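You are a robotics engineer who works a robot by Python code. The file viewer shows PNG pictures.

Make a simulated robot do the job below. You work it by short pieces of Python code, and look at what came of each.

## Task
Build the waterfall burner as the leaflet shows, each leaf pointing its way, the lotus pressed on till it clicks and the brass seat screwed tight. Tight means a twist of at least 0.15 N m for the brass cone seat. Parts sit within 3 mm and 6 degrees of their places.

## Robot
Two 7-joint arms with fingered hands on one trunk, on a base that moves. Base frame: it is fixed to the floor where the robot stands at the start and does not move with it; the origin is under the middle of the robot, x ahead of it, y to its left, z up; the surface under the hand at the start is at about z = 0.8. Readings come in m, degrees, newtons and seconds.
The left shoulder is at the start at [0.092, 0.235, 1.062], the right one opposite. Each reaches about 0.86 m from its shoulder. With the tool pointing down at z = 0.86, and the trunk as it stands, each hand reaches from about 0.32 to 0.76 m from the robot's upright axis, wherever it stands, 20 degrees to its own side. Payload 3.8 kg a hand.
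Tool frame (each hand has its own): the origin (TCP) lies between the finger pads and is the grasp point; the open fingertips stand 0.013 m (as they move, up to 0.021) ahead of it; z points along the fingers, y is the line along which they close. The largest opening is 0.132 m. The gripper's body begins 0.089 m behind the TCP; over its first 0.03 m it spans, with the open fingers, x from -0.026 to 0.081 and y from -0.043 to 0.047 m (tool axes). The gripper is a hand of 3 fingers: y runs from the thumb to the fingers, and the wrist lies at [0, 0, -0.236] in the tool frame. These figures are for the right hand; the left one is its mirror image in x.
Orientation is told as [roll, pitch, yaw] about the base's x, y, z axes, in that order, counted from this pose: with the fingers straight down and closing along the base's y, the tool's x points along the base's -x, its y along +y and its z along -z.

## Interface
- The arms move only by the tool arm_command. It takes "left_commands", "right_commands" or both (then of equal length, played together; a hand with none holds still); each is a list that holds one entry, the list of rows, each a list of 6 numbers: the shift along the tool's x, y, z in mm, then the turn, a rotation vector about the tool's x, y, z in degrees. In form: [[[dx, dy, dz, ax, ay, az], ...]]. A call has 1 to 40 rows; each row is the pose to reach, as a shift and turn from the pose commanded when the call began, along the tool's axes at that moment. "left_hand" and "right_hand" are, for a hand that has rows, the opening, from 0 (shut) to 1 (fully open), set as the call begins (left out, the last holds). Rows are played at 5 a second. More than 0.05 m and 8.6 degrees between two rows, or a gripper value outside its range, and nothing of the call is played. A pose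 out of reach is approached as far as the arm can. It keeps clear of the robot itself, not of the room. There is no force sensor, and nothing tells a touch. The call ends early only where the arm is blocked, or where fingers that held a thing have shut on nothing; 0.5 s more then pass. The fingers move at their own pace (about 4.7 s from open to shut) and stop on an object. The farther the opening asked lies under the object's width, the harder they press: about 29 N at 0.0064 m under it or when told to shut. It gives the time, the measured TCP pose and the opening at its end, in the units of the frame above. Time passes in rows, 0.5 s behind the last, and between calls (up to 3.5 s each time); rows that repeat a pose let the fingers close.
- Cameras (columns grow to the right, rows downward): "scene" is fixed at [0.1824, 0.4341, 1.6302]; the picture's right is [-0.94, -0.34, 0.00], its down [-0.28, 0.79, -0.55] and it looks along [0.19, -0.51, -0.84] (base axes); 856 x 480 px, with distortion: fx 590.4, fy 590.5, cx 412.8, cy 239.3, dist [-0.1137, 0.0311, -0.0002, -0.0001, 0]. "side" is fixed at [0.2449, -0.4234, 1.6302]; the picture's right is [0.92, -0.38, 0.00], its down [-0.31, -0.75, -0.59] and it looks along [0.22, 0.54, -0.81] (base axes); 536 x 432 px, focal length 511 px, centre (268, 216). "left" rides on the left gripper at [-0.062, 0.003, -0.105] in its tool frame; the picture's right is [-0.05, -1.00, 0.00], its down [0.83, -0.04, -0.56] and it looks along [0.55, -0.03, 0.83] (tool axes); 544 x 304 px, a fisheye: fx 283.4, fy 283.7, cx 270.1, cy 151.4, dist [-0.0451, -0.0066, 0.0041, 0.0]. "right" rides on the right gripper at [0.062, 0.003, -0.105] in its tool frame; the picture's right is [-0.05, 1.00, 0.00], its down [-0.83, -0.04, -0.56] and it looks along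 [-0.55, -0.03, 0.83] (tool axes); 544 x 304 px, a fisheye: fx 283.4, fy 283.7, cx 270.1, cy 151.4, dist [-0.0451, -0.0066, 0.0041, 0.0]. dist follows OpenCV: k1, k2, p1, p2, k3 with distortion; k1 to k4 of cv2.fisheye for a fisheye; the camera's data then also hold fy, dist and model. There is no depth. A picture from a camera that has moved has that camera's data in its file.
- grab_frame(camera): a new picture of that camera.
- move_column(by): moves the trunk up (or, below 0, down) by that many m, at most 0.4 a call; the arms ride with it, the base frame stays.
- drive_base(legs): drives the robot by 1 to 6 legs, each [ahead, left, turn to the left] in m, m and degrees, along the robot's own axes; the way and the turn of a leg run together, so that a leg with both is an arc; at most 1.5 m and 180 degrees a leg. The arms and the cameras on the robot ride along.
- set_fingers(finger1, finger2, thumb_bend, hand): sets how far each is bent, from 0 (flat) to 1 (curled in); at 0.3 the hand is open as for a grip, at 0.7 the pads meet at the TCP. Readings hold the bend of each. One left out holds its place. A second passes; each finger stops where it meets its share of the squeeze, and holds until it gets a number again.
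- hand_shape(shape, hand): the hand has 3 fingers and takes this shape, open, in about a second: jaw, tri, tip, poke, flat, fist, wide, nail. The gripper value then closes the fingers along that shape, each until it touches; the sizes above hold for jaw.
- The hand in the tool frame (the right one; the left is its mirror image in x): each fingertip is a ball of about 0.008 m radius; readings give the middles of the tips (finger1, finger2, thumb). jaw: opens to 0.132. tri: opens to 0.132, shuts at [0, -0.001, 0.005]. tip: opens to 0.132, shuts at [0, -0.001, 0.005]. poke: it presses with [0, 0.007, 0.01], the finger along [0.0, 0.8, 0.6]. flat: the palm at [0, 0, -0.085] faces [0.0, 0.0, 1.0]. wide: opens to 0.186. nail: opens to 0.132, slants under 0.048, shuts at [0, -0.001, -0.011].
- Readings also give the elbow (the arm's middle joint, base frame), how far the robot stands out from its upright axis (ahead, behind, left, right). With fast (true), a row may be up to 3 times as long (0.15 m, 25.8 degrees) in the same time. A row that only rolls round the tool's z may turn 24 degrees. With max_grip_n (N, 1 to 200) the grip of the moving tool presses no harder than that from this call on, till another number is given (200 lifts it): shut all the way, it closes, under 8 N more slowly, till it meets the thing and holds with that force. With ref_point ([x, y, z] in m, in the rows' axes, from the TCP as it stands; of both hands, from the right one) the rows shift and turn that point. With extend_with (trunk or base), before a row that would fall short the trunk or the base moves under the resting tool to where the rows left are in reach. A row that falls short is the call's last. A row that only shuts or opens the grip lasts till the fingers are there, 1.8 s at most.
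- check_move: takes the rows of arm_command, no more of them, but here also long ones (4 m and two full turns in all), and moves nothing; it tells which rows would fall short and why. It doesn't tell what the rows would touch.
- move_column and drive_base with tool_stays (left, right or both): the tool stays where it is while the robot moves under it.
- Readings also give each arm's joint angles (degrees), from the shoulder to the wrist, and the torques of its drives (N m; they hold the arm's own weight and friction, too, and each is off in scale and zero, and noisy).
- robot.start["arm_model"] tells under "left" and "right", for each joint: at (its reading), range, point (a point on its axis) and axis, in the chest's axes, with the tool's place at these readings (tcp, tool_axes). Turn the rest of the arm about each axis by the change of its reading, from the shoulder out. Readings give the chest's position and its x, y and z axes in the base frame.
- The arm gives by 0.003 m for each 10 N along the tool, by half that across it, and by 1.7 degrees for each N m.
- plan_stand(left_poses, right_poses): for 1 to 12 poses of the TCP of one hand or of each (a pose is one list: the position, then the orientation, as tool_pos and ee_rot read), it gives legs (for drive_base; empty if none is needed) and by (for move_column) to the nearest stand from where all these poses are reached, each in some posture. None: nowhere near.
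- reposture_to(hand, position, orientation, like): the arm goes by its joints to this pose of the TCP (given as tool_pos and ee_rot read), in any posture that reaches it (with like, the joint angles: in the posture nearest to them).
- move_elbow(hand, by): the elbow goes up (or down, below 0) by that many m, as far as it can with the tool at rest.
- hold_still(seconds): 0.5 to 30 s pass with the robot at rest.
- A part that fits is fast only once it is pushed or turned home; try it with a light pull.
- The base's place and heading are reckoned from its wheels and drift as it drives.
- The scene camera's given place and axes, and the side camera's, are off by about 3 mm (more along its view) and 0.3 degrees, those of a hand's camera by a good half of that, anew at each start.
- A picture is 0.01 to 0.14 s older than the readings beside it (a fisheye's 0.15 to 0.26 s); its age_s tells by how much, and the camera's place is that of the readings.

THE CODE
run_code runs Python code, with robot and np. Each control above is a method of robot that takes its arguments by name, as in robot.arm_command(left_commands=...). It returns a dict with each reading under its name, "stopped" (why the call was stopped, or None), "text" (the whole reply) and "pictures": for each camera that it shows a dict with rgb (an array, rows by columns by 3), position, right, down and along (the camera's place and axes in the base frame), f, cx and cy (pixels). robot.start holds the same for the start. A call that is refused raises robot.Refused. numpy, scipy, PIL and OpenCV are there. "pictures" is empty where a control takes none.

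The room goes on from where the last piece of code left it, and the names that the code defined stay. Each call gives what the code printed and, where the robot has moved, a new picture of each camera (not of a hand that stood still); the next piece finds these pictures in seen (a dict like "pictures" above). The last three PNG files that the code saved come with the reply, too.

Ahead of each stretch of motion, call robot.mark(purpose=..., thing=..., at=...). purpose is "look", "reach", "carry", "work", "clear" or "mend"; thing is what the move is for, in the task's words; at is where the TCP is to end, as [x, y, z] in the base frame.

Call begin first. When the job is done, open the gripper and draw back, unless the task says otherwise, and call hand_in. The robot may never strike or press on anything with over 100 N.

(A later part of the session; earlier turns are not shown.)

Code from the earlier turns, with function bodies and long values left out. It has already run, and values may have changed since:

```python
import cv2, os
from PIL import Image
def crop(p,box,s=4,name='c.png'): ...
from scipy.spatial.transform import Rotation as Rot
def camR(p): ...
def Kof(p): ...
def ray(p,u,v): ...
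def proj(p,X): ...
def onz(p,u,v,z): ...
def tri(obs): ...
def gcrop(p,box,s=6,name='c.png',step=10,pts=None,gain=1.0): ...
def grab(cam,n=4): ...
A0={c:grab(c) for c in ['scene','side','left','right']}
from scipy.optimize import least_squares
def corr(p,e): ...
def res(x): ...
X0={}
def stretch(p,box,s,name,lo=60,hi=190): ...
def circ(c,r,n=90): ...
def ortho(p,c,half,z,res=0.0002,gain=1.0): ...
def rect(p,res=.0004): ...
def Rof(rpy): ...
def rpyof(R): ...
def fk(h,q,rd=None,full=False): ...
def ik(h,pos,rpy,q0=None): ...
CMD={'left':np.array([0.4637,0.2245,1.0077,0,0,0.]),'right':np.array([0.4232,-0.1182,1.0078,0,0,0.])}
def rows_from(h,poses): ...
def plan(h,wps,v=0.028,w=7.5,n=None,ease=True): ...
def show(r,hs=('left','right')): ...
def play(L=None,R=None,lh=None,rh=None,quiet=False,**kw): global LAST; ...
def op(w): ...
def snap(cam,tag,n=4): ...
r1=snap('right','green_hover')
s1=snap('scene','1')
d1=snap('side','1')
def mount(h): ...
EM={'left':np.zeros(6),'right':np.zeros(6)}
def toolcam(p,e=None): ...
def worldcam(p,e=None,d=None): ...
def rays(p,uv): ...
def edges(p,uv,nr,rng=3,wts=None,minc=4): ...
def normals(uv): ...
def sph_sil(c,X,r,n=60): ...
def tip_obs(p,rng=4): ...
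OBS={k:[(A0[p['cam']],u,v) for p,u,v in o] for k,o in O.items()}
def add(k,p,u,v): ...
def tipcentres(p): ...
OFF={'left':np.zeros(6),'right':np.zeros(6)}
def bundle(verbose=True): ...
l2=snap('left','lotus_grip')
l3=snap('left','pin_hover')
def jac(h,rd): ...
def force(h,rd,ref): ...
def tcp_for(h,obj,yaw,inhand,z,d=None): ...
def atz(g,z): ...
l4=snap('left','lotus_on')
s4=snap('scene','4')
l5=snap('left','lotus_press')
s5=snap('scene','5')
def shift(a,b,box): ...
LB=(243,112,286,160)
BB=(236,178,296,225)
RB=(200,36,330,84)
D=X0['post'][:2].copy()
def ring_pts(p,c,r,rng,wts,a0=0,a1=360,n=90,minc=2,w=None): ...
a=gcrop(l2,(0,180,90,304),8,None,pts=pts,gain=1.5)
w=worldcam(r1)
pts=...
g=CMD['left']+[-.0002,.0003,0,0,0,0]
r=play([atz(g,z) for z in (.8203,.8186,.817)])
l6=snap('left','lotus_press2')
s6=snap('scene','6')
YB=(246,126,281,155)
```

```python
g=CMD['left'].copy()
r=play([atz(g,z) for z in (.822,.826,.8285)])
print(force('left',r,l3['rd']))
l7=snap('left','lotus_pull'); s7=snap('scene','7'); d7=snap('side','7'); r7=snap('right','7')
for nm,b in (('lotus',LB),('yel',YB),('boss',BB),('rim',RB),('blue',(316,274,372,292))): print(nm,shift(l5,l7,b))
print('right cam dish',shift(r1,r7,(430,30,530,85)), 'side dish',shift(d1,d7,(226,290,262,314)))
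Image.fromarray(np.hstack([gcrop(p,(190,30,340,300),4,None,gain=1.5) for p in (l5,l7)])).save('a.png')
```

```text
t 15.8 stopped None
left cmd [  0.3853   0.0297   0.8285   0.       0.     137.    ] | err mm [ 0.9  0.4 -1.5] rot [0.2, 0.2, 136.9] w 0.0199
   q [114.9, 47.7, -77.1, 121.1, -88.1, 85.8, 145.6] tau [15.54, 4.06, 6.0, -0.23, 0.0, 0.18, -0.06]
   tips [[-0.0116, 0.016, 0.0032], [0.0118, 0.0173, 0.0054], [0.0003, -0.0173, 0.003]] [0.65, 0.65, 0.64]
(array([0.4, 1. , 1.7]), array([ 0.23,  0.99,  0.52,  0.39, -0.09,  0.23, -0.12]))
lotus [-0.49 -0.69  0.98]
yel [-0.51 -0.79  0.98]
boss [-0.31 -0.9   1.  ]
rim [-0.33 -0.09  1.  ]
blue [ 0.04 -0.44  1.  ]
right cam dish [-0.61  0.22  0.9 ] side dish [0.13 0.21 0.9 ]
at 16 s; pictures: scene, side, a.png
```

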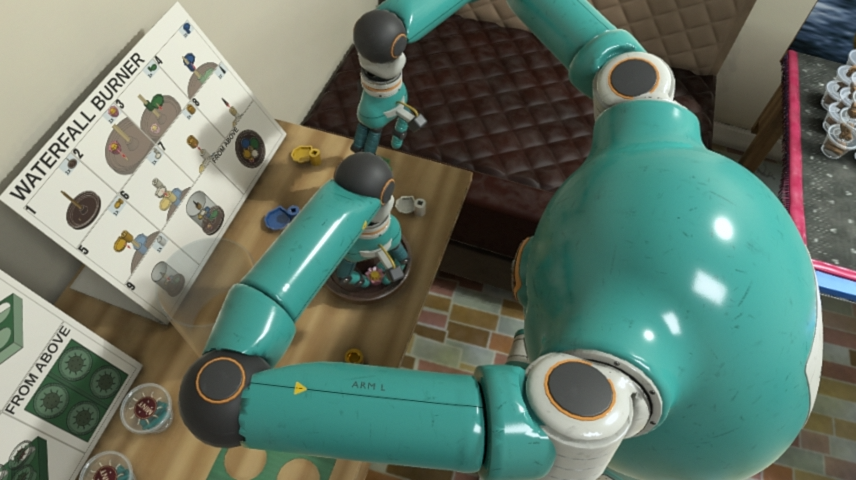

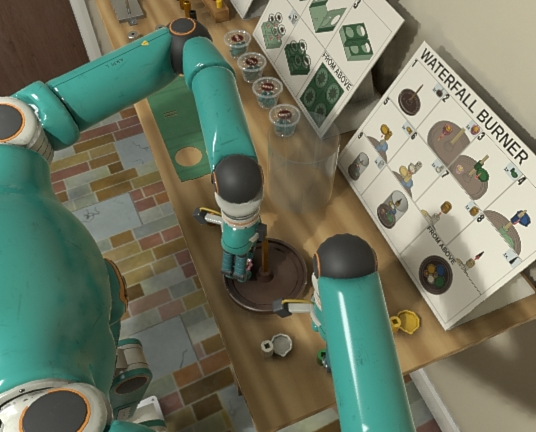

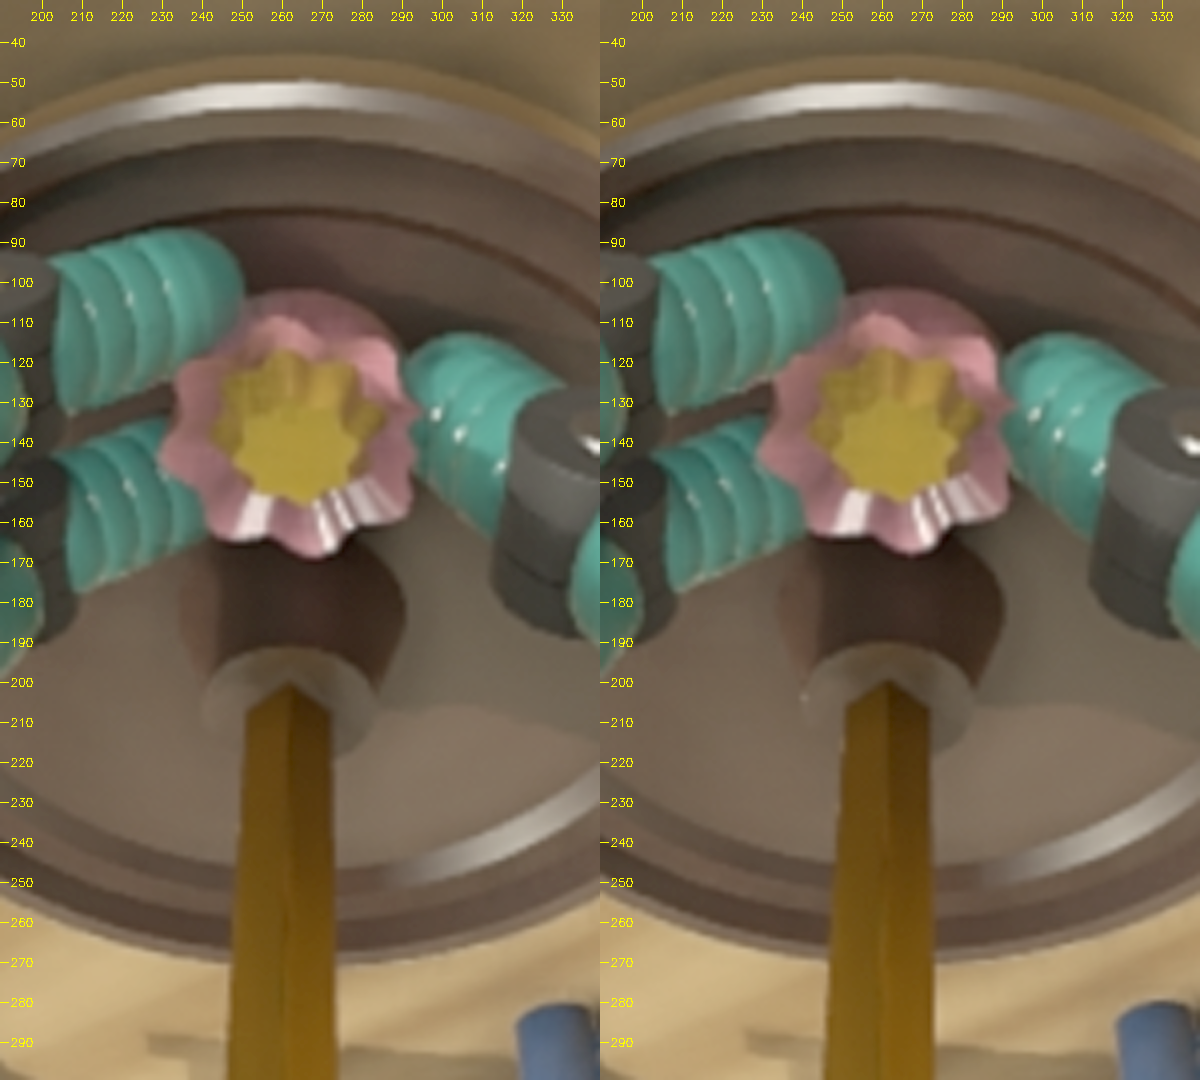

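```python
def sq(c,a,yaw,n=6,fr=.6):
    out=[]
    for k in range(4):
        t=np.radians(yaw+90*k); u=np.array([np.cos(t),np.sin(t),0]); v=np.array([-u[1],u[0],0])
        out.append((np.array(c)+u*a/2+np.linspace(-fr,fr,n)[:,None]*v*a/2,u))
    return out
def planepts(w,e,z):
    d=rays(w,e); return w['position']+d*((z-w['position'][2])/d[:,2])[:,None]
def fit_hole(p,w,c,yaw,a=.0087,rng=3,it=3):
    c=np.array(c,float)
    for i in range(it):
        ES=[]
        for Q,u in sq(c,a,yaw,9):
            uv=proj(w,Q); uo=proj(w,Q+.001*u)-uv; nr=normals(uv); nr*=np.sign((nr*uo).sum(1))[:,None]
            e,ok=edges(p,uv,nr,rng if i==0 else 1.5,[.33,.33,.33],2); ES.append(e[ok])
        PP=[planepts(w,e,c[2]) if len(e) else np.zeros((0,3)) for e in ES]
        def f(x): return np.concatenate([((Q[:,:2]-x[:2])@[np.cos(x[2]+k*np.pi/2),np.sin(x[2]+k*np.pi/2)]-x[3]/2)/.0001 for k,Q in enumerate(PP)])
        s=least_squares(f,[c[0],c[1],np.radians(yaw),a],x_scale=[.001,.001,.1,.001],loss='soft_l1'); c[:2]=s.x[:2]; yaw=np.degrees(s.x[2]); a=s.x[3]
    return c,yaw,a,np.vstack(ES)
w=worldcam(r1)
c,yaw,a,e=fit_hole(r1,w,X0['green'],-20); print(c,yaw,a)
e2=ring_pts(r1,c,.0098,2,[-.3,-.4,-.3],w=w); Q=planepts(w,e2,c[2]); s=least_squares(lambda x:(np.hypot(*(Q[:,:2]-x[:2]).T)-x[2])*1e4,[*c[:2],.01],loss='soft_l1',x_scale=.001); print(s.x)
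pts=np.vstack([e,e2,proj(w,circ([*c[:2],.8004],s.x[2],30))])
a=gcrop(r1,(215,55,315,160),6,None,pts=pts)[:600]
b=ortho(w,c+[.02,-.008,0],.036,.8085,.00012,1.2)[:600,:600]
Image.fromarray(np.hstack([a,b])).save('a.png')
# post faces from the left camera's close views
for p,zs in ((l3,np.linspace(.87,.92,20)),(l4,np.linspace(.835,.875,20))):
    w=worldcam(p); out=[]
    for ang,sg in ((47,1),(227,1)):
        u=np.array([np.cos(np.radians(ang)),np.sin(np.radians(ang)),0]); Q=np.array([[*D,z] for z in zs])+u*.0057
        uv=proj(w,Q); uo=proj(w,Q+.001*u)-uv; nr=normals(uv); nr*=np.sign((nr*uo).sum(1))[:,None]
        e,ok=edges(p,uv,nr,4,[0,0,1],2); d=rays(w,e[ok]); out.append(np.median(np.degrees(np.arctan2(d[:,1],d[:,0]))))
    L=np.hypot(*(D-w['position'][:2])); print(out,L,np.radians(out[0]-out[1])*L/np.sqrt(2),np.degrees(np.arctan2(*(D-w['position'][:2])[::-1])))
    d=rays(w,[(258.5,285.3)] if p is l3 else [(262.7,196.2)])[0]; am=np.degrees(np.arctan2(d[1],d[0])); print(am,'corner dir',np.mean(out)+180-np.degrees(np.arcsin(np.radians(am-np.mean(out))*(L-.0057)/.0057)))
print(np.degrees(np.arctan2(*(X0['pin'][:2]-D)[::-1])))
```

```text
[ 0.4435 -0.1786  0.8263] -28.765985232765 0.008797698950169372
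[ 0.4433 -0.1785  0.0098]
Traceback (most recent call last):
  File "code20", line 27, in <module>
    Image.fromarray(np.hstack([a,b])).save('a.png')
                    ~~~~~~~~~^^^^^^^
ValueError: all the input array dimensions except for the concatenation axis must match exactly, but along dimension 0, the array at index 0 has size 600 and the array at index 1 has size 599
at 16 s; pictures: none, as the robot has not moved
```

```python
def tile(ims,name,cols=None):
    cols=cols or len(ims); H=max(i.shape[0] for i in ims); W=max(i.shape[1] for i in ims); rows=(len(ims)+cols-1)//cols
    T=np.zeros((H*rows,W*cols,3),np.uint8)
    for k,i in enumerate(ims): T[k//cols*H:k//cols*H+i.shape[0],k%cols*W:k%cols*W+i.shape[1]]=i
    Image.fromarray(T).save(name)
tile([a,b],'a.png')
for p,zs in ((l3,np.linspace(.87,.92,20)),(l4,np.linspace(.835,.875,20))):
    w=worldcam(p); out=[]
    for ang,sg in ((47,1),(227,1)):
        u=np.array([np.cos(np.radians(ang)),np.sin(np.radians(ang)),0]); Q=np.array([[*D,z] for z in zs])+u*.0057
        uv=proj(w,Q); uo=proj(w,Q+.001*u)-uv; nr=normals(uv); nr*=np.sign((nr*uo).sum(1))[:,None]
        e,ok=edges(p,uv,nr,4,[0,0,1],2); d=rays(w,e[ok]); out.append(np.median(np.degrees(np.arctan2(d[:,1],d[:,0]))))
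    L=np.hypot(*(D-w['position'][:2])); print(out,L,np.radians(out[0]-out[1])*L/np.sqrt(2),np.degrees(np.arctan2(*(D-w['position'][:2])[::-1])))
    d=rays(w,[(258.5,285.3)] if p is l3 else [(262.7,196.2)])[0]; am=np.degrees(np.arctan2(d[1],d[0])); print(am,'corner dir',np.mean(out)+180-np.degrees(np.arcsin(np.radians(am-np.mean(out))*(L-.0057)/.0057)))
print(np.degrees(np.arctan2(*(X0['pin'][:2]-D)[::-1])))
for k,ps in (('blue',[(A0['right'],25)]),('yellow',[(r1,-5),(A0['right'],-5)]),('white',[(d1,-8),(s1,-8)]),('green',[(A0['right'],-25)])):
    for p,y in ps: print(k,fit_hole(p,worldcam(p),X0[k],y,rng=1.5)[:3])
```

```text
[np.float64(-39.45959307926411), np.float64(-45.60150198564608)] 0.10137127374165482 0.007683881244744751 -42.902846916380426
-42.570814782049105 corner dir 138.14533113527355
[np.float64(-38.82620578407473), np.float64(-44.94941005520366)] 0.10124739541260604 0.00765111936407921 -42.28017272966557
-41.97185612892016 corner dir 139.5212090944701
137.37938880864664
blue (array([ 0.5596, -0.0436,  0.8264]), np.float64(25.247506959323157), np.float64(0.008224299944783275))
yellow (array([ 0.5808, -0.1724,  0.8264]), np.float64(-5.162343813059017), np.float64(0.008499412923651296))
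yellow (array([ 0.5803, -0.1723,  0.8264]), np.float64(-5.877904698857059), np.float64(0.008455289392470035))
white (array([ 0.3645, -0.1304,  0.8264]), np.float64(0.21537117077827161), np.float64(0.007917664210336588))
white (array([ 0.3643, -0.1296,  0.8264]), np.float64(0.4504976209599324), np.float64(0.008076250798256478))
green (array([ 0.4434, -0.1783,  0.8263]), np.float64(-28.10385004728151), np.float64(0.008565629858981204))
at 16 s; pictures: a.png
```

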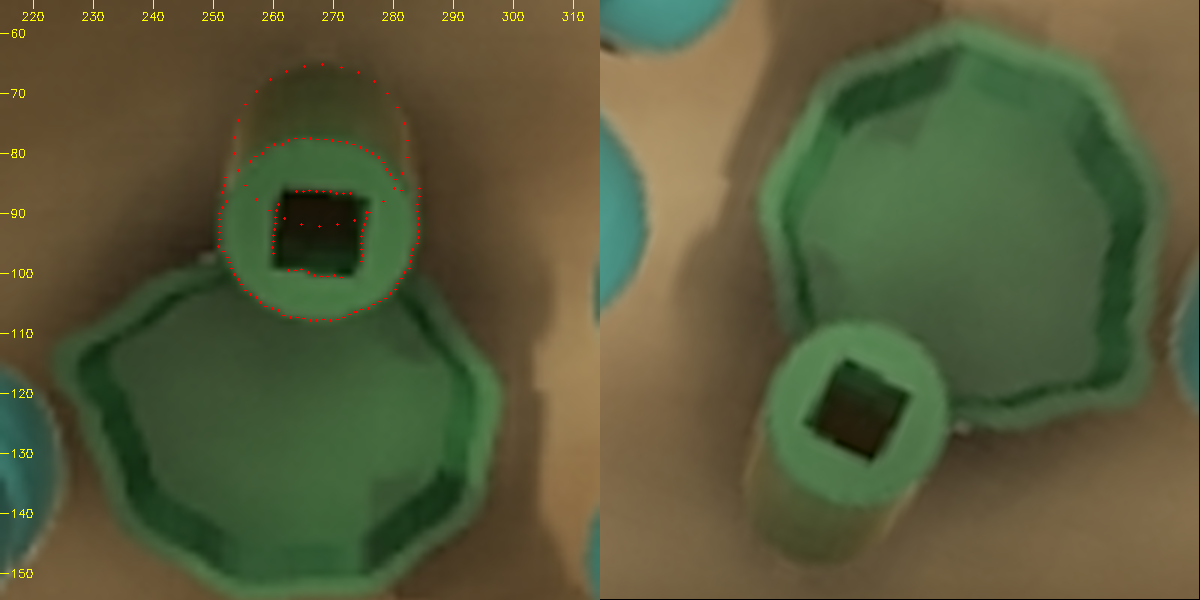

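```python
g=CMD['left'].copy()
sh=tcp_for('left',X0['seat'],150,[0,.0018],.875)
robot.mark(purpose='clear',thing='lotus',at=[float(v) for v in sh[:3]])
play([atz(g,z) for z in (.8268,.8268)],lh=op(.042),quiet=True)
play(plan('left',[atz(g,.858)+[-.002,.003,0,0,0,0],[.375,.075,.88,0,0,140],sh]))
l8=snap('left','seat_hover'); s8=snap('scene','8'); d8=snap('side','8')
g=tcp_for('right',[.4434,-.1785],-20,[0,.0025],.8255,r1['d'])
robot.mark(purpose='reach',thing='green leaf',at=[float(v) for v in g[:3]])
play(R=plan('right',[g],v=.016),rh=op(.032),quiet=True)
r2=snap('right','green_pre')
play(R=[g]*2,rh=0,max_grip_n=10)
r3=snap('right','green_grip')
tile([gcrop(p,(195,70,335,220),5,None,gain=1.2) for p in (r2,r3)],'a.png')
tile([gcrop(s8,(340,240,400,300),10,None,gain=1.3),gcrop(d8,(222,228,282,288),10,None,gain=1.3)],'b.png')
```

```text
t 18.7 stopped None
left cmd [  0.3668   0.1627   0.875    0.       0.     150.    ] | err mm [ 0.5 -0.2 -0.7] rot [0.1, 0.1, 150.1] w 0.0425
   q [113.5, 75.8, -71.2, 135.9, -79.0, 86.8, 146.3] tau [11.63, 2.69, 4.58, -0.81, 0.01, 0.09, 0.04]
   tips [[-0.0128, 0.0296, 0.0058], [0.012, 0.0292, 0.0051], [0.0001, -0.0301, 0.0036]] [0.57, 0.57, 0.57]
t 21.6 stopped None
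right cmd [  0.4431  -0.1808   0.8255   0.       0.     -20.    ] | err mm [-0.9 -0.1  0.8] rot [-0.1, 0.0, -20.0] w 0.0108
   q [100.2, 71.5, -65.8, 121.3, 91.1, -89.3, 3.1] tau [12.39, 4.57, 6.86, 0.92, 0.04, -0.02, 0.1]
   tips [[0.0121, 0.0138, 0.0053], [-0.0124, 0.0146, 0.0051], [-0.0003, -0.0133, 0.0041]] [0.67, 0.67, 0.67]
at 22 s; pictures: scene, right, left, side, a.png, b.png
```

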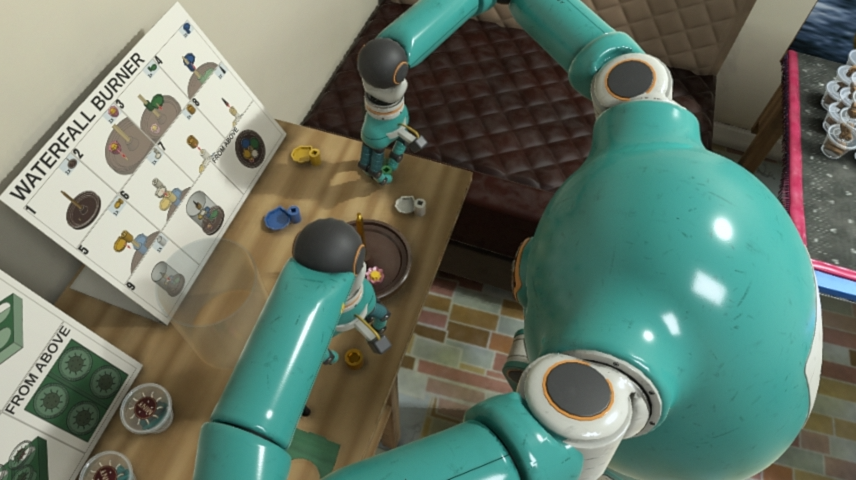

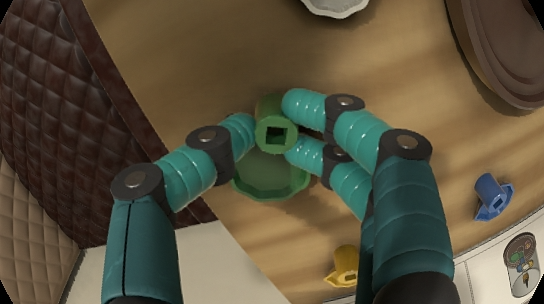

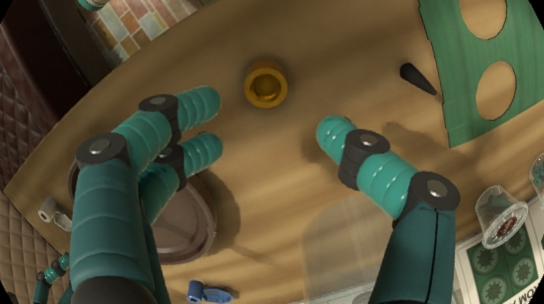

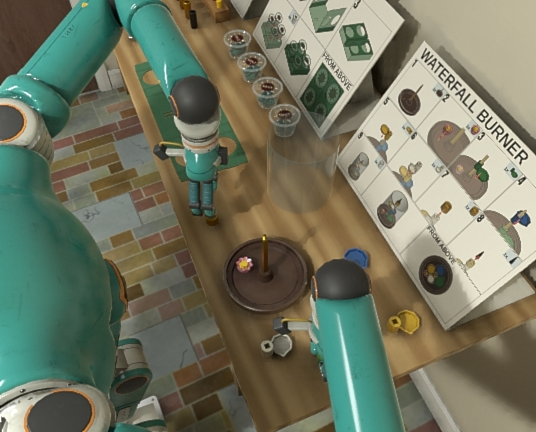

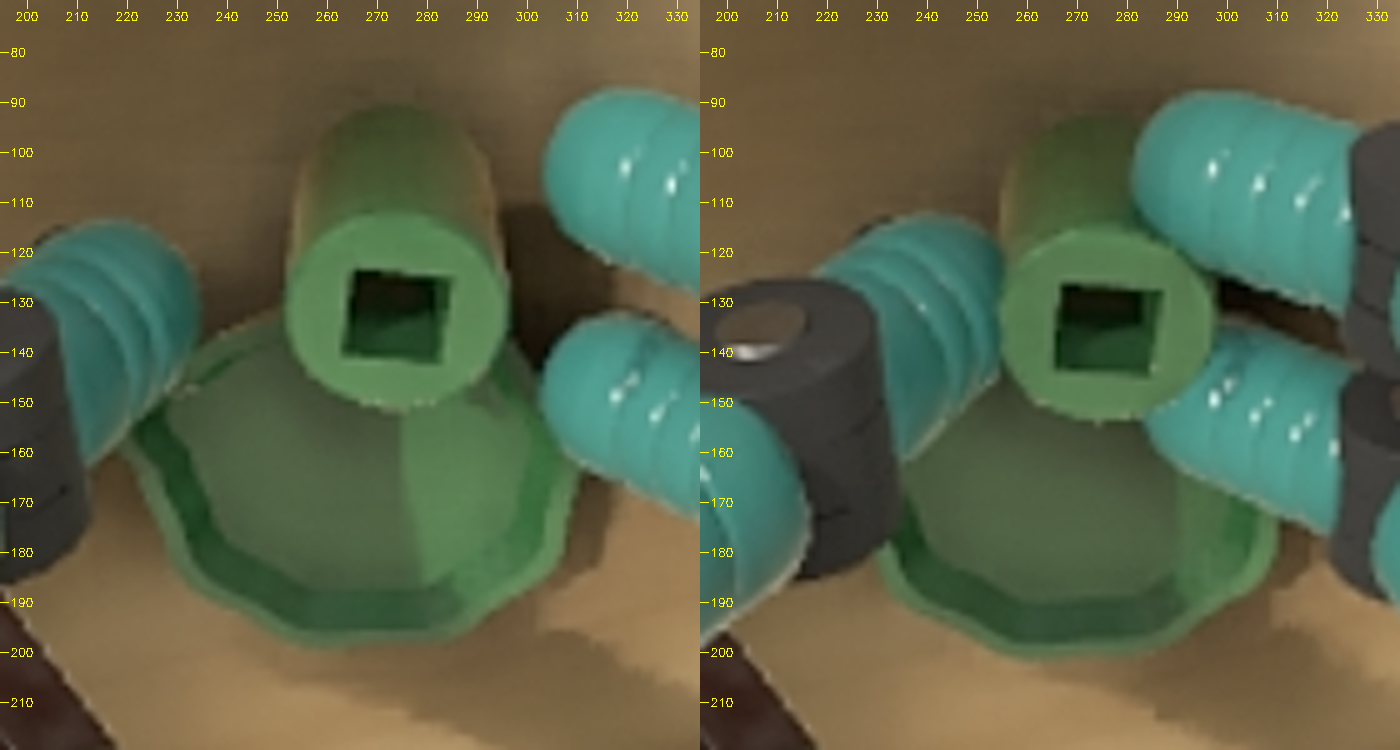

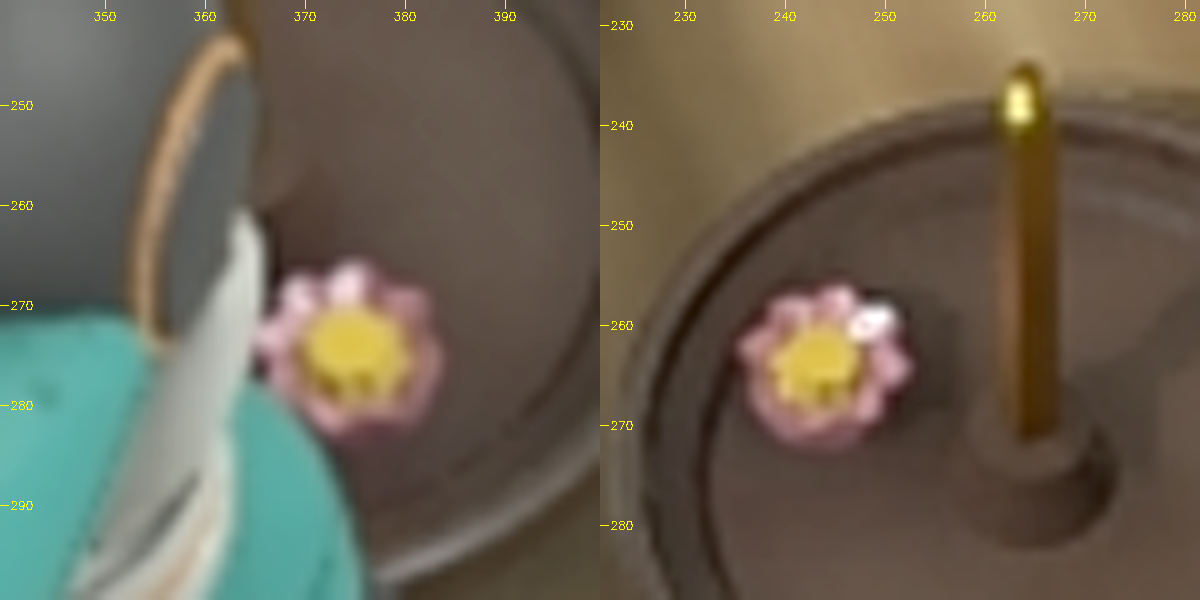

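```python
print('lotus',tri([(worldcam(s8),374.6,275.0),(worldcam(d8),243.6,264.2)]),tri([(worldcam(A0['scene']),273.3,387.5),(worldcam(A0['side']),239.3,172.7)]))
def fit_circle(p,w,c,r,wts,a0=0,a1=360,fixr=True,rng=3,n=60,it=3):
    c=np.array(c,float)
    for i in range(it):
        e=ring_pts(p,c,r,rng if i==0 else 1.5,wts,a0,a1,n,w=w); Q=planepts(w,e,c[2])
        s=least_squares(lambda x:np.r_[(np.hypot(*(Q[:,:2]-x[:2]).T)-x[2])*1e4,(x[2]-r)*(1e7 if fixr else 0)],[*c[:2],r],loss='soft_l1',x_scale=.001); c[:2]=s.x[:2]; r=s.x[2]
    return c,r,e
def leaf_in_hand(p,zt,yaw0=0,name=None,c0=(0,.003)):
    t=toolcam(p)
    c,yaw,a,e=fit_hole(p,t,[c0[0],c0[1],zt],yaw0,rng=4)
    cb,r_,eb=fit_circle(p,t,c+[0,0,.026],.0098,None,-85,35,rng=3)
    print(p['tag'],'top',c*1000,'hole',round(a*1000,2),'leaf-hand yaw',round(-yaw,2),'bottom',cb*1000)
    im=gcrop(p,(235,60,320,165),6,name,pts=np.vstack([e,eb]),gain=1.3)
    return c,cb,-yaw,im
c,yaw,a,e=fit_hole(r2,worldcam(r2),X0['green'],-28); add('green',r2,*proj(worldcam(r2),c))
c,yaw,a,e=fit_hole(r2,worldcam(r2),X0['blue'],25,rng=2); add('blue',r2,*proj(worldcam(r2),c)); print(c,yaw)
c,r_,e=fit_circle(l8,worldcam(l8),X0['seat'],.013,[-1,-.5,1],fixr=False); print('seat',c,r_); add('seat',l8,*proj(worldcam(l8),c))
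for p in (r2,l8): p['tips']=tip_obs(p,2.5); p['tc']=tipcentres(p)
bundle(False); print(EM,OFF,r2['d'],X0['green'])
zt=r2['cmd'][2]+r2['d'][2]-X0['green'][2]
o2=leaf_in_hand(r2,zt,8,c0=(.001,.0025)); o3=leaf_in_hand(r3,zt,8)
DY=2.8
hy=DY-90-o3[2]
h=tcp_for('right',D,hy,[.018,o3[1][1]],.977)
robot.mark(purpose='carry',thing='green leaf',at=[float(D[0]),float(D[1]),.861])
g=CMD['right'].copy()
play(R=plan('right',[g+[0,.004,.04,0,0,-4],[.425,-.09,.962,0,0,-55],h]))
r4=snap('right','green_over'); s9=snap('scene','9'); d9=snap('side','9')
o4=leaf_in_hand(r4,zt,8)
tile([o2[3],o3[3],o4[3]],'a.png')
def post_pts(w,D,yaw,zs=(.8265,.929),zt=.942):
    return np.vstack([proj(w,np.vstack([q for q,u in sq([*D,z],.0077,yaw,2,1)])) for z in zs]+[proj(w,circ([*D,zt],.0025,10))])
gcrop(r4,(230,10,320,110),10,'b.png',pts=post_pts(worldcam(r4,d=OFF['right']),D,DY),gain=1.4)
```

```text
lotus (array([0.384 , 0.0275, 0.8272]), [array([0., 0.]), array([ 0., -0.])]) (array([0.4556, 0.2431, 0.8172]), [array([-0.2, -0.1]), array([-0.1,  0.1])])
[ 0.5598 -0.0449  0.8264] 31.904039428362164
seat [0.3651 0.1644 0.8189] 0.01311709008462739
{'left': array([ 0.0003,  0.0001, -0.0003, -0.0012,  0.0016,  0.0051]), 'right': array([-0.0004,  0.0002, -0.0031, -0.0054,  0.0014, -0.0022])} {'left': array([ 0.0001, -0.0001,  0.0004, -0.0014, -0.0003, -0.0002]), 'right': array([-0.0004,  0.    ,  0.    , -0.0004,  0.0001, -0.0002])} [-0.0003  0.0005  0.0001 -0.0013  0.0003  0.0009] [ 0.4426 -0.1787  0.8259]
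green_pre top [ 0.8084  1.386  -0.3132] hole 8.81 leaf-hand yaw -9.61 bottom [ 0.7192  1.3943 25.6868]
green_grip top [-0.5874  2.1612 -0.3132] hole 8.82 leaf-hand yaw -8.45 bottom [-0.4789  1.5496 25.6868]
t 24.5 stopped None
right cmd [  0.4158  -0.0172   0.977    0.       0.     -78.7533] | err mm [ 0.8 -0.3  0.9] rot [-0.1, 0.1, -78.9] w 0.011
   q [127.3, 47.4, -65.6, 107.0, 108.3, -99.7, 79.8] tau [14.92, 3.46, 7.04, -0.31, -0.06, 0.05, 0.06]
   tips [[0.0121, 0.0138, 0.0053], [-0.0124, 0.0146, 0.0051], [-0.0003, -0.0133, 0.0041]] [0.67, 0.67, 0.67]
green_over top [-0.7511  2.5975 -0.3132] hole 8.79 leaf-hand yaw -7.2 bottom [-0.3277  2.019  25.6868]
at 24 s; pictures: scene, right, side, a.png, b.png
```

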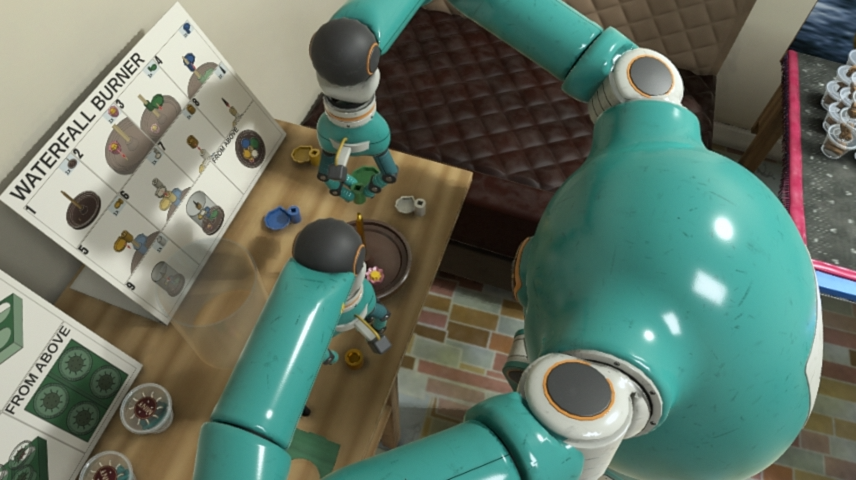

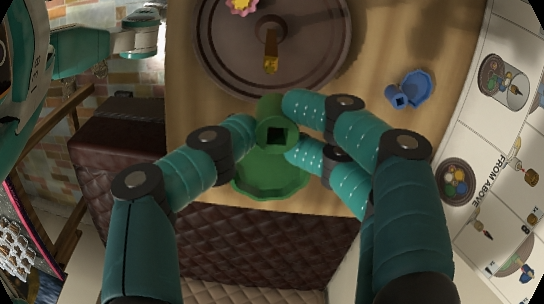

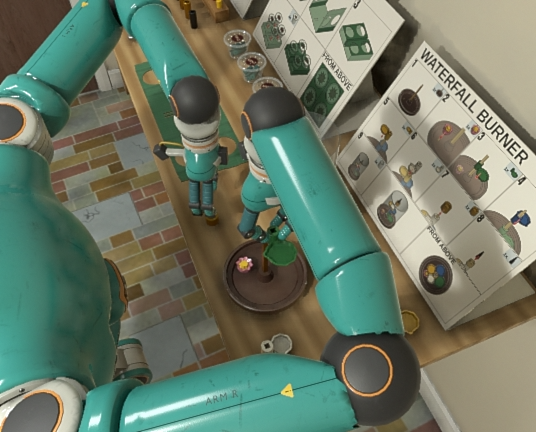

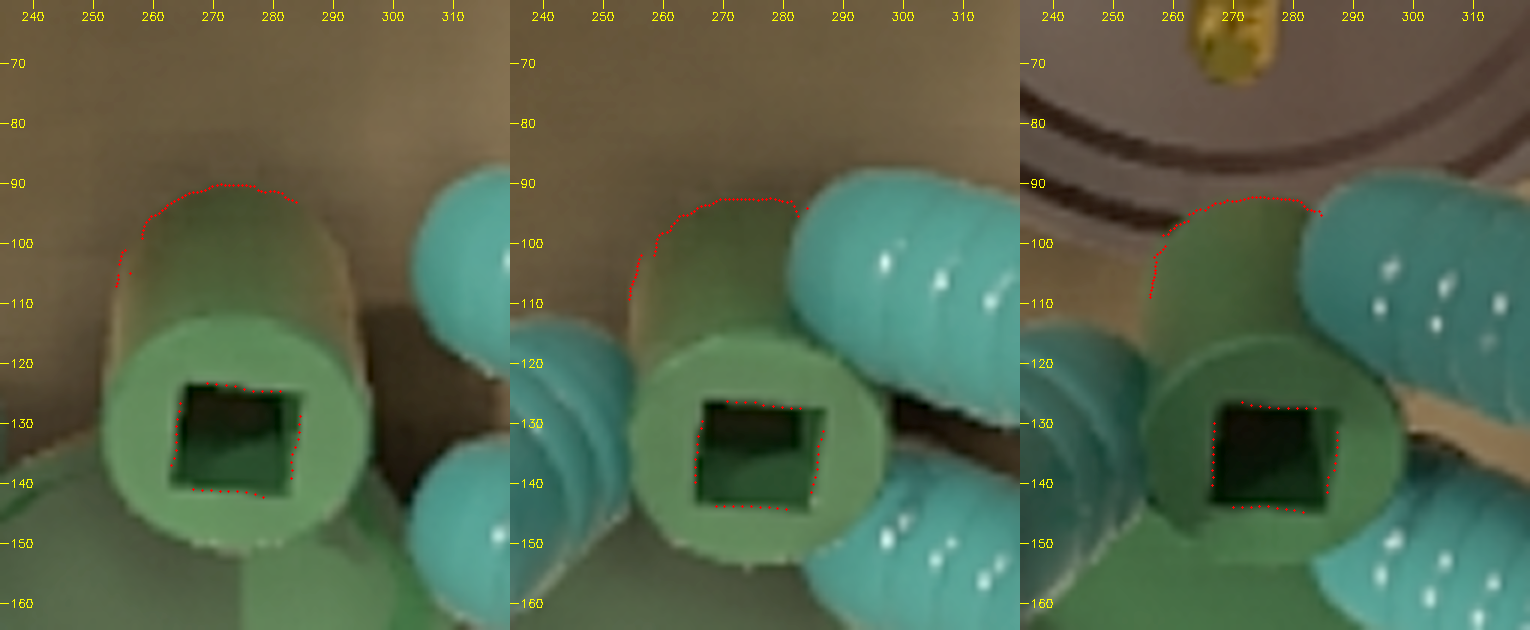

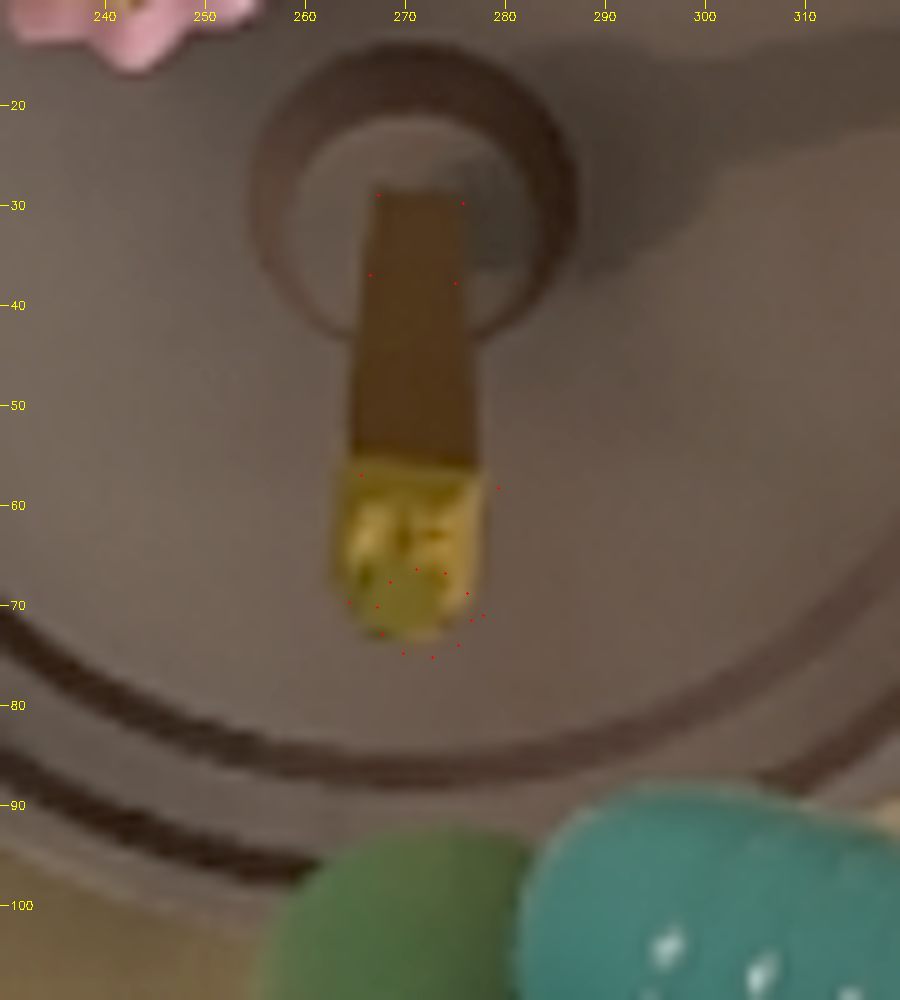

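```python
OBS['seat']=[o for o in OBS['seat'] if o[0] is not l8]; OBS['blue']=[o for o in OBS['blue'] if o[0] is not r2]
print('dish moved?',shift(d1,d8,(226,285,300,314)),shift(d1,d8,(258,230,272,246)),shift(s1,s9,(352,208,368,224)))
add('post',r4,269.7,69.4); add('post',d1,264.0,235.0)
c,yaw,a,e=fit_hole(r4,worldcam(r4),X0['blue'],25,rng=2); print(c,yaw,a); add('blue',r4,*proj(worldcam(r4),c))
bundle()
allp=np.array(list(X0.values()))
tile([gcrop(r4,(380,75,440,125),10,None,pts=proj(worldcam(r4),allp)),gcrop(r2,(465,170,525,225),10,None,pts=proj(worldcam(r2),allp)),gcrop(l8,(236,58,296,113),10,None,pts=proj(worldcam(l8),allp)),gcrop(r4,(425,155,485,210),10,None,pts=proj(worldcam(r4),allp))],'a.png',2)
gcrop(r4,(230,10,320,110),10,'b.png',pts=post_pts(worldcam(r4),X0['post'][:2],DY,zt=X0['post'][2]),gain=1.4)
gcrop(A0['right'],(405,45,455,90),16,'c.png',pts=post_pts(worldcam(A0['right']),X0['post'][:2],DY,zt=X0['post'][2]),gain=1.4)
```

```text
dish moved? [-0.03 -0.09  0.99] [ 0.14 -0.05  0.99] [-0.16  0.23  0.92]
[ 0.5598 -0.0423  0.8261] 31.67691773175988 0.008509683488042033
scene [-0.16  3.04 -2.31] [-0.22  0.53  0.11]
side [ 0.01  2.89 -2.1 ] [-0.16  0.07  0.03]
left [ 0.16  0.19 -0.28] [-0.03  0.17  0.23]
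right [-0.35 -0.04 -2.98] [-0.41  0.09 -0.14]
offL [-0.18 -0.05  0.57] [-0.06 -0.01 -0.01]
offR [-0.07 -0.34  0.09] [-0.02  0.02 -0.02]
left start [-0.01  0.16  0.63] [-0.05 -0.   -0.03]
right start [-0.16 -0.28  0.19] [-0.02  0.03 -0.08]
left lotus_hover [-0.68 -0.7   0.46] [-0.13 -0.01 -0.01]
right green_hover [-0.8  -0.49 -0.09] [-0.07  0.06  0.01]
left lotus_grip [-0.25 -0.16  0.55] [-0.15 -0.04 -0.08]
left pin_hover [0.04 0.29 0.71] [-0.12 -0.04 -0.01]
right green_pre [0.03 0.18 0.16] [-0.05  0.01 -0.01]
right green_over [ 0.51 -0.74  0.09] [ 0.01  0.11 -0.15]
yellow [ 0.5803 -0.173   0.8261] [0.1 0.1 0.1 0.2]
blue [ 0.5597 -0.0439  0.8261] [0.3 0.2 0.5 0.2 0.4 0.4]
green [ 0.443  -0.1789  0.826 ] [0.3 0.1 0.3 0.3 0.2 0.2]
white [ 0.3641 -0.1305  0.826 ] [0.1 0.2 0.4]
post [0.4132 0.0007 0.9423] [0.3 0.2 0.4 0.1 0.2]
pin [0.3843 0.0274 0.8196] [0.1 0.4 0.1 0.  0. ]
seat [0.3656 0.1611 0.8188] [0.5 0.2 0.  0.1 0.2 0.1]
lotus [0.4555 0.2434 0.8169] [0.2 0.2 0.1 0.2]
cone [0.4021 0.255  0.8405] [0.1 0.5 0.1 0.1 0.2 0.1]
card1 [0.4885 0.281  0.8007] [0.1 0.5 0.6 0.4 0.1 0.2]
card2 [0.338  0.2811 0.8008] [0.2 0.3 0.3 0.1]
card3 [0.3387 0.6974 0.8008] [0.1 0.1]
h1 [0.453  0.3438 0.8008] [0.1 0. ]
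h2 [0.373  0.3441 0.8008] [0.2 0.1]
h3 [0.4541 0.6333 0.8008] [0.2 0.1]
h4 [0.3738 0.6335 0.8008] [0.1 0.1]
leafletc [ 0.662  -0.2145  0.8027] [0.1 0.5 0.6]
fa [ 0.6845 -0.1296  0.8441] [0.2 0.2 0.3]
at 24 s; pictures: a.png, b.png, c.png
```

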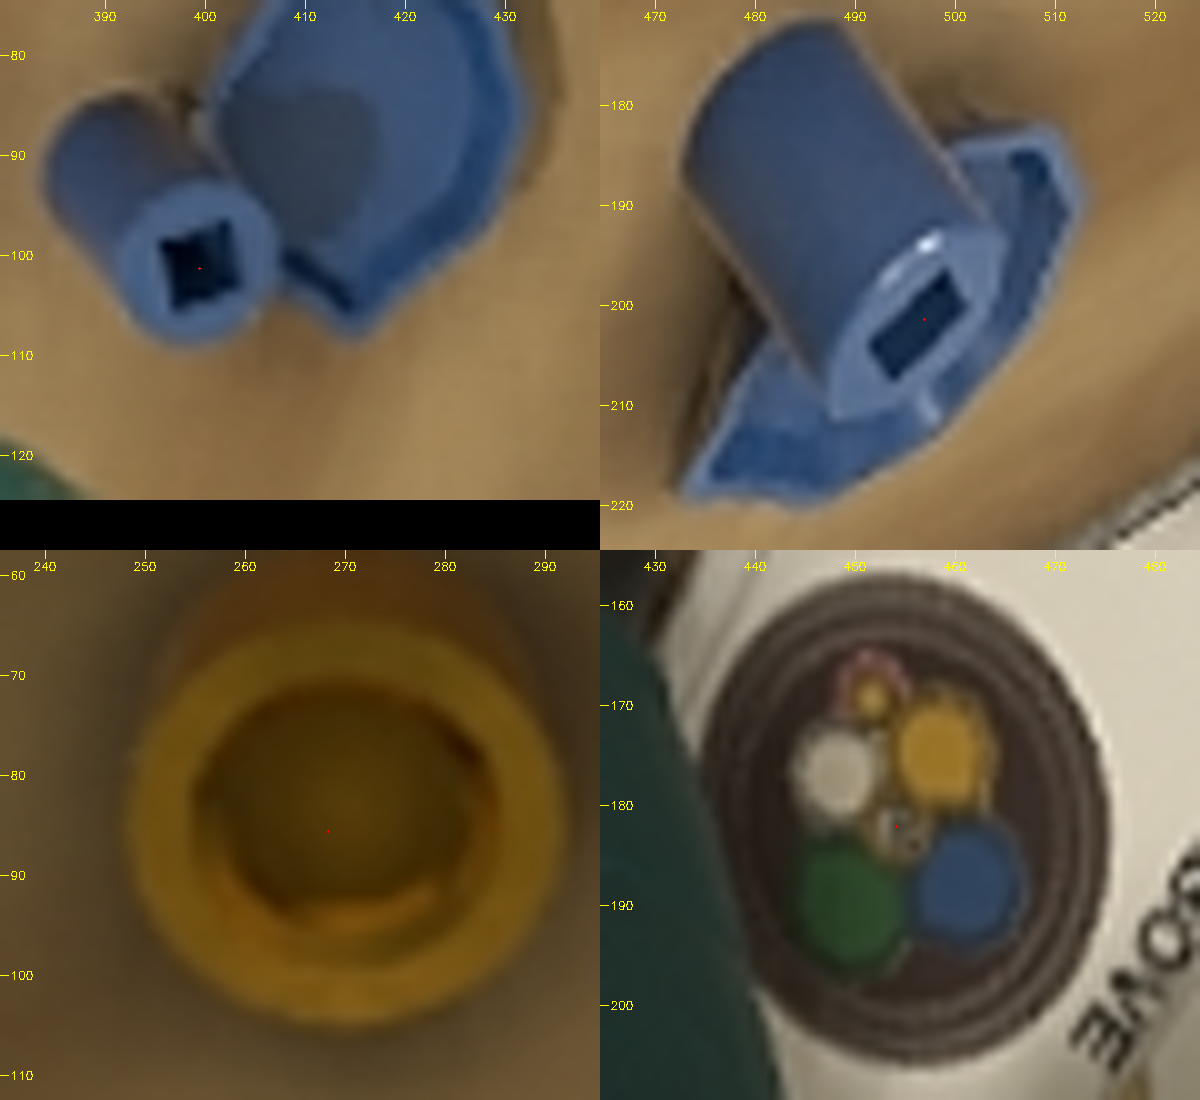

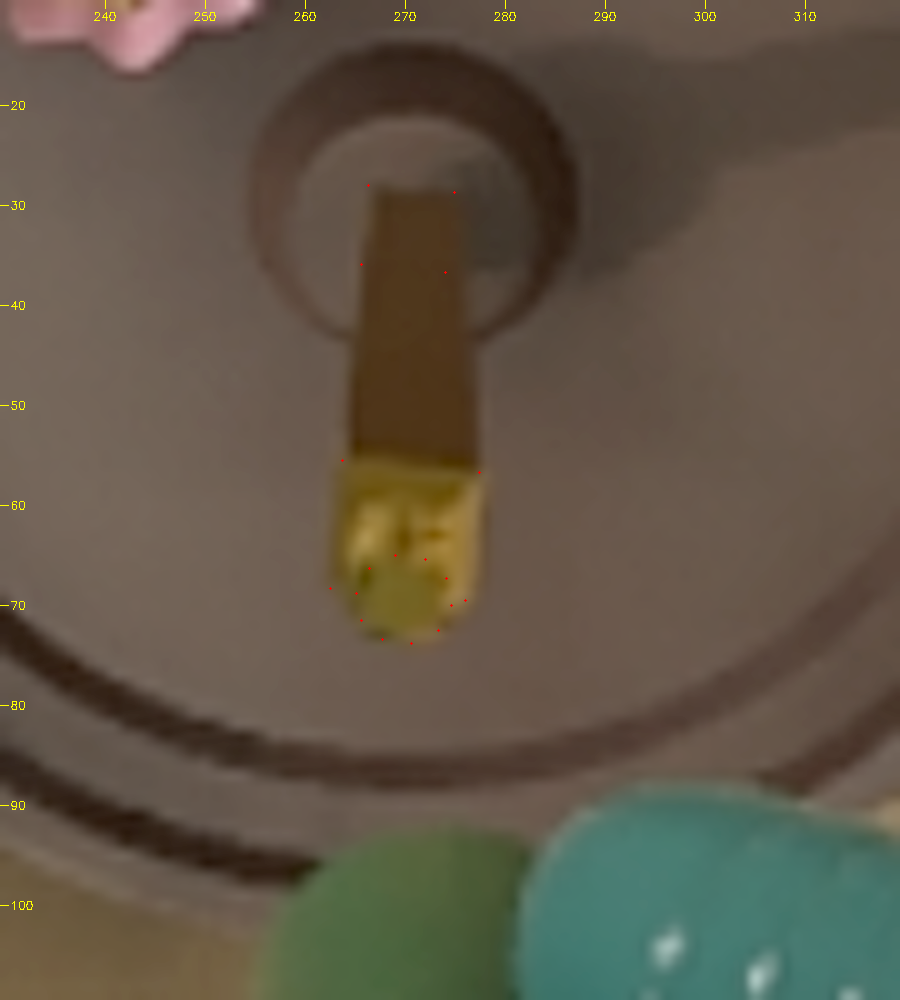

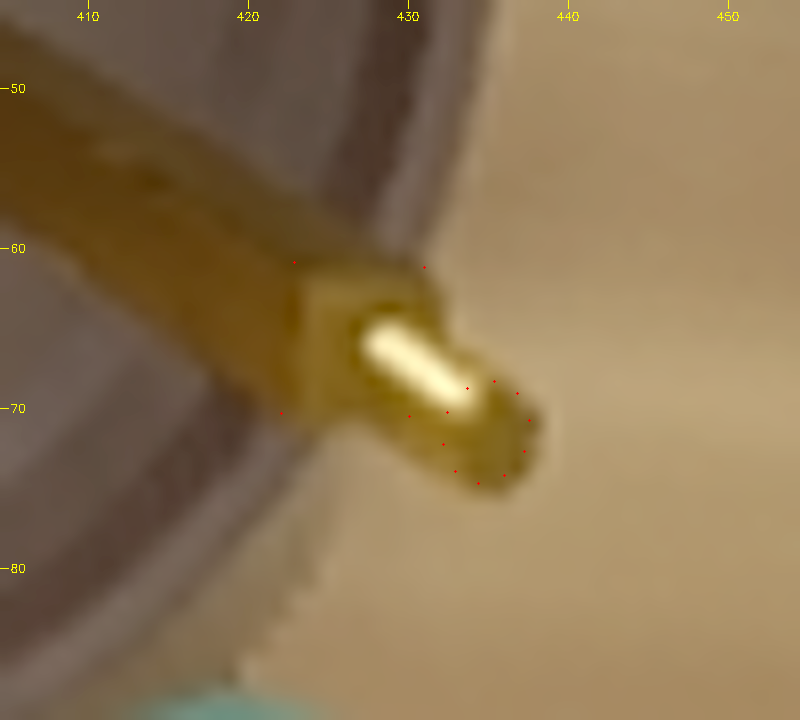

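```python
add('seat',l8,270.0,85.0); add('blue',r2,496.2,201.8)
D=X0['post'][:2].copy(); ZT=.9423; ZS=.930; ZB=.8262
def obj_frame(top,bot,lyaw,h='right'):
    z=np.array(top)-bot; z/=np.linalg.norm(z); a=np.radians(lyaw); x=np.array([-np.cos(a),np.sin(a),0]); x-=z*(x@z); x/=np.linalg.norm(x)
    return np.array(bot),np.c_[x,np.cross(z,x),z]
def pose_for(fr,pos,yaw,near):
    o,Ro=fr; R=Rot.from_euler('z',yaw,degrees=True).as_matrix()@Ro.T; e=rpyof(R); e[2]+=360*np.round((near-e[2])/360)
    return np.r_[np.array(pos)-R@o,e]
Z6=np.zeros(6)
def locate(p,zs=None,name=None):
    w=worldcam(p,d=Z6); yaw=p['cmd'][5]; out={}; pts=[]
    c,r_,e=fit_circle(p,w,[*D,.8105],.0157,[.33,.33,.33],yaw+60,yaw+300,fixr=False,rng=2.5); out['bossbase']=np.r_[(c[:2]-D),r_]*1000; pts.append(e)
    c,r_,e=fit_circle(p,w,[*D,ZB],.0108,[-.33,-.33,-.33],yaw+70,yaw+290,fixr=False,rng=2); out['bosstop']=np.r_[(c[:2]-D),r_]*1000; pts.append(e)
    if zs is not None:
        az=[]; cor=np.array([D+.0077/np.sqrt(2)*np.array([np.cos(t),np.sin(t)]) for t in np.radians(DY+45+90*np.arange(4))])
        v=D-w['position'][:2]; L=np.linalg.norm(v); v/=L; n=np.array([-v[1],v[0]]); k=((cor-w['position'][:2])@n)/((cor-w['position'][:2])@v)
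        for i,sg in ((k.argmax(),1),(k.argmin(),-1)):
            Q=np.array([[*cor[i],z] for z in zs]); uv=proj(w,Q); uo=proj(w,Q+.001*sg*np.r_[n,0])-uv; nr=normals(uv); nr*=np.sign((nr*uo).sum(1))[:,None]
            e,ok=edges(p,uv,nr,2.5,[0,0,1],2); d=rays(w,e[ok]); pts.append(e[ok]); az.append((np.median((d[:,:2]@n)/(d[:,:2]@v))-k[i])*((cor[i]-w['position'][:2])@v))
        out['post']=np.r_[np.mean(az)*n,np.mean(az),az[0]-az[1]]*1000
    print(p['tag'],{k:np.round(v,2) for k,v in out.items()})
    return out,np.vstack(pts)
w=worldcam(r4,d=Z6); st=onz(w,269.7,69.4,ZT); print('stud',(st[:2]-D)*1000)
ca,cb=onz(w,263.8,55.2,ZS),onz(w,277.8,56.4,ZS); print('shoulder',((ca+cb)[:2]/2-.00385*np.array([-np.sin(np.radians(DY)),np.cos(np.radians(DY))])-D)*1000,np.degrees(np.arctan2(*(cb-ca)[1::-1])))
lo4,_=locate(r4,np.linspace(.89,.925,15))
o4=leaf_in_hand(r4,zt,8)
fr=obj_frame(o4[0],o4[1],-7.6)
g=pose_for(fr,[st[0],st[1],.9335],DY-90,-80); print(g)
play(R=plan('right',[atz(g,.9735),g],v=.008))
r5=snap('right','green_stud')
lo5,pts=locate(r5,np.linspace(.88,.915,15)); o5=leaf_in_hand(r5,zt,8)
def where(p,o): return (p['cmd'][:3]+Rof(p['cmd'][3:])@o[1]-[*D,0])*1000,(p['cmd'][:3]+Rof(p['cmd'][3:])@o[0]-[*D,0])*1000
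print('hub bottom, top',where(r5,o5))
gcrop(r5,(225,25,325,165),7,'a.png',pts=pts,gain=1.4)
```

```text
stud [-0.5651  0.7564]
shoulder [-0.4099  1.2241] 3.240474473133947
green_over {'bossbase': array([ 0.18,  0.88, 16.02]), 'bosstop': array([ 0.25,  0.31, 11.3 ]), 'post': array([-0.25, -0.04, -0.26,  0.67])}
green_over top [-0.7945  2.651  -0.3132] hole 8.79 leaf-hand yaw -7.05 bottom [-0.4206  2.0691 25.6868]
[  0.4099   0.0017   0.9591   1.2821  -0.8237 -79.6014]
t 26.2 stopped None
right cmd [  0.4099   0.0017   0.9591   1.2821  -0.8237 -79.6014] | err mm [ 1.   0.4 -1.2] rot [1.3, -0.6, -80.0] w 0.011
   q [127.0, 43.8, -67.3, 107.9, 105.3, -97.7, 84.1] tau [14.84, 3.08, 6.88, -0.54, -0.11, 0.09, 0.02]
   tips [[0.0131, 0.0128, 0.0049], [-0.0116, 0.013, 0.0054], [-0.0003, -0.0133, 0.0041]] [0.67, 0.67, 0.67]
green_stud {'bossbase': array([ 0.05, -1.57, 16.11]), 'bosstop': array([ 0.15, -1.99, 11.23]), 'post': array([-0.1 , -0.02, -0.1 , -0.69])}
green_stud top [-0.9588  2.2211 -0.3132] hole 8.82 leaf-hand yaw -9.65 bottom [-0.3915  1.548  25.6868]
hub bottom, top (array([ -1.0827,   0.6908, 933.4879]), array([ -0.9582,   0.5171, 959.5019]))
at 26 s; pictures: scene, right, side, a.png
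```

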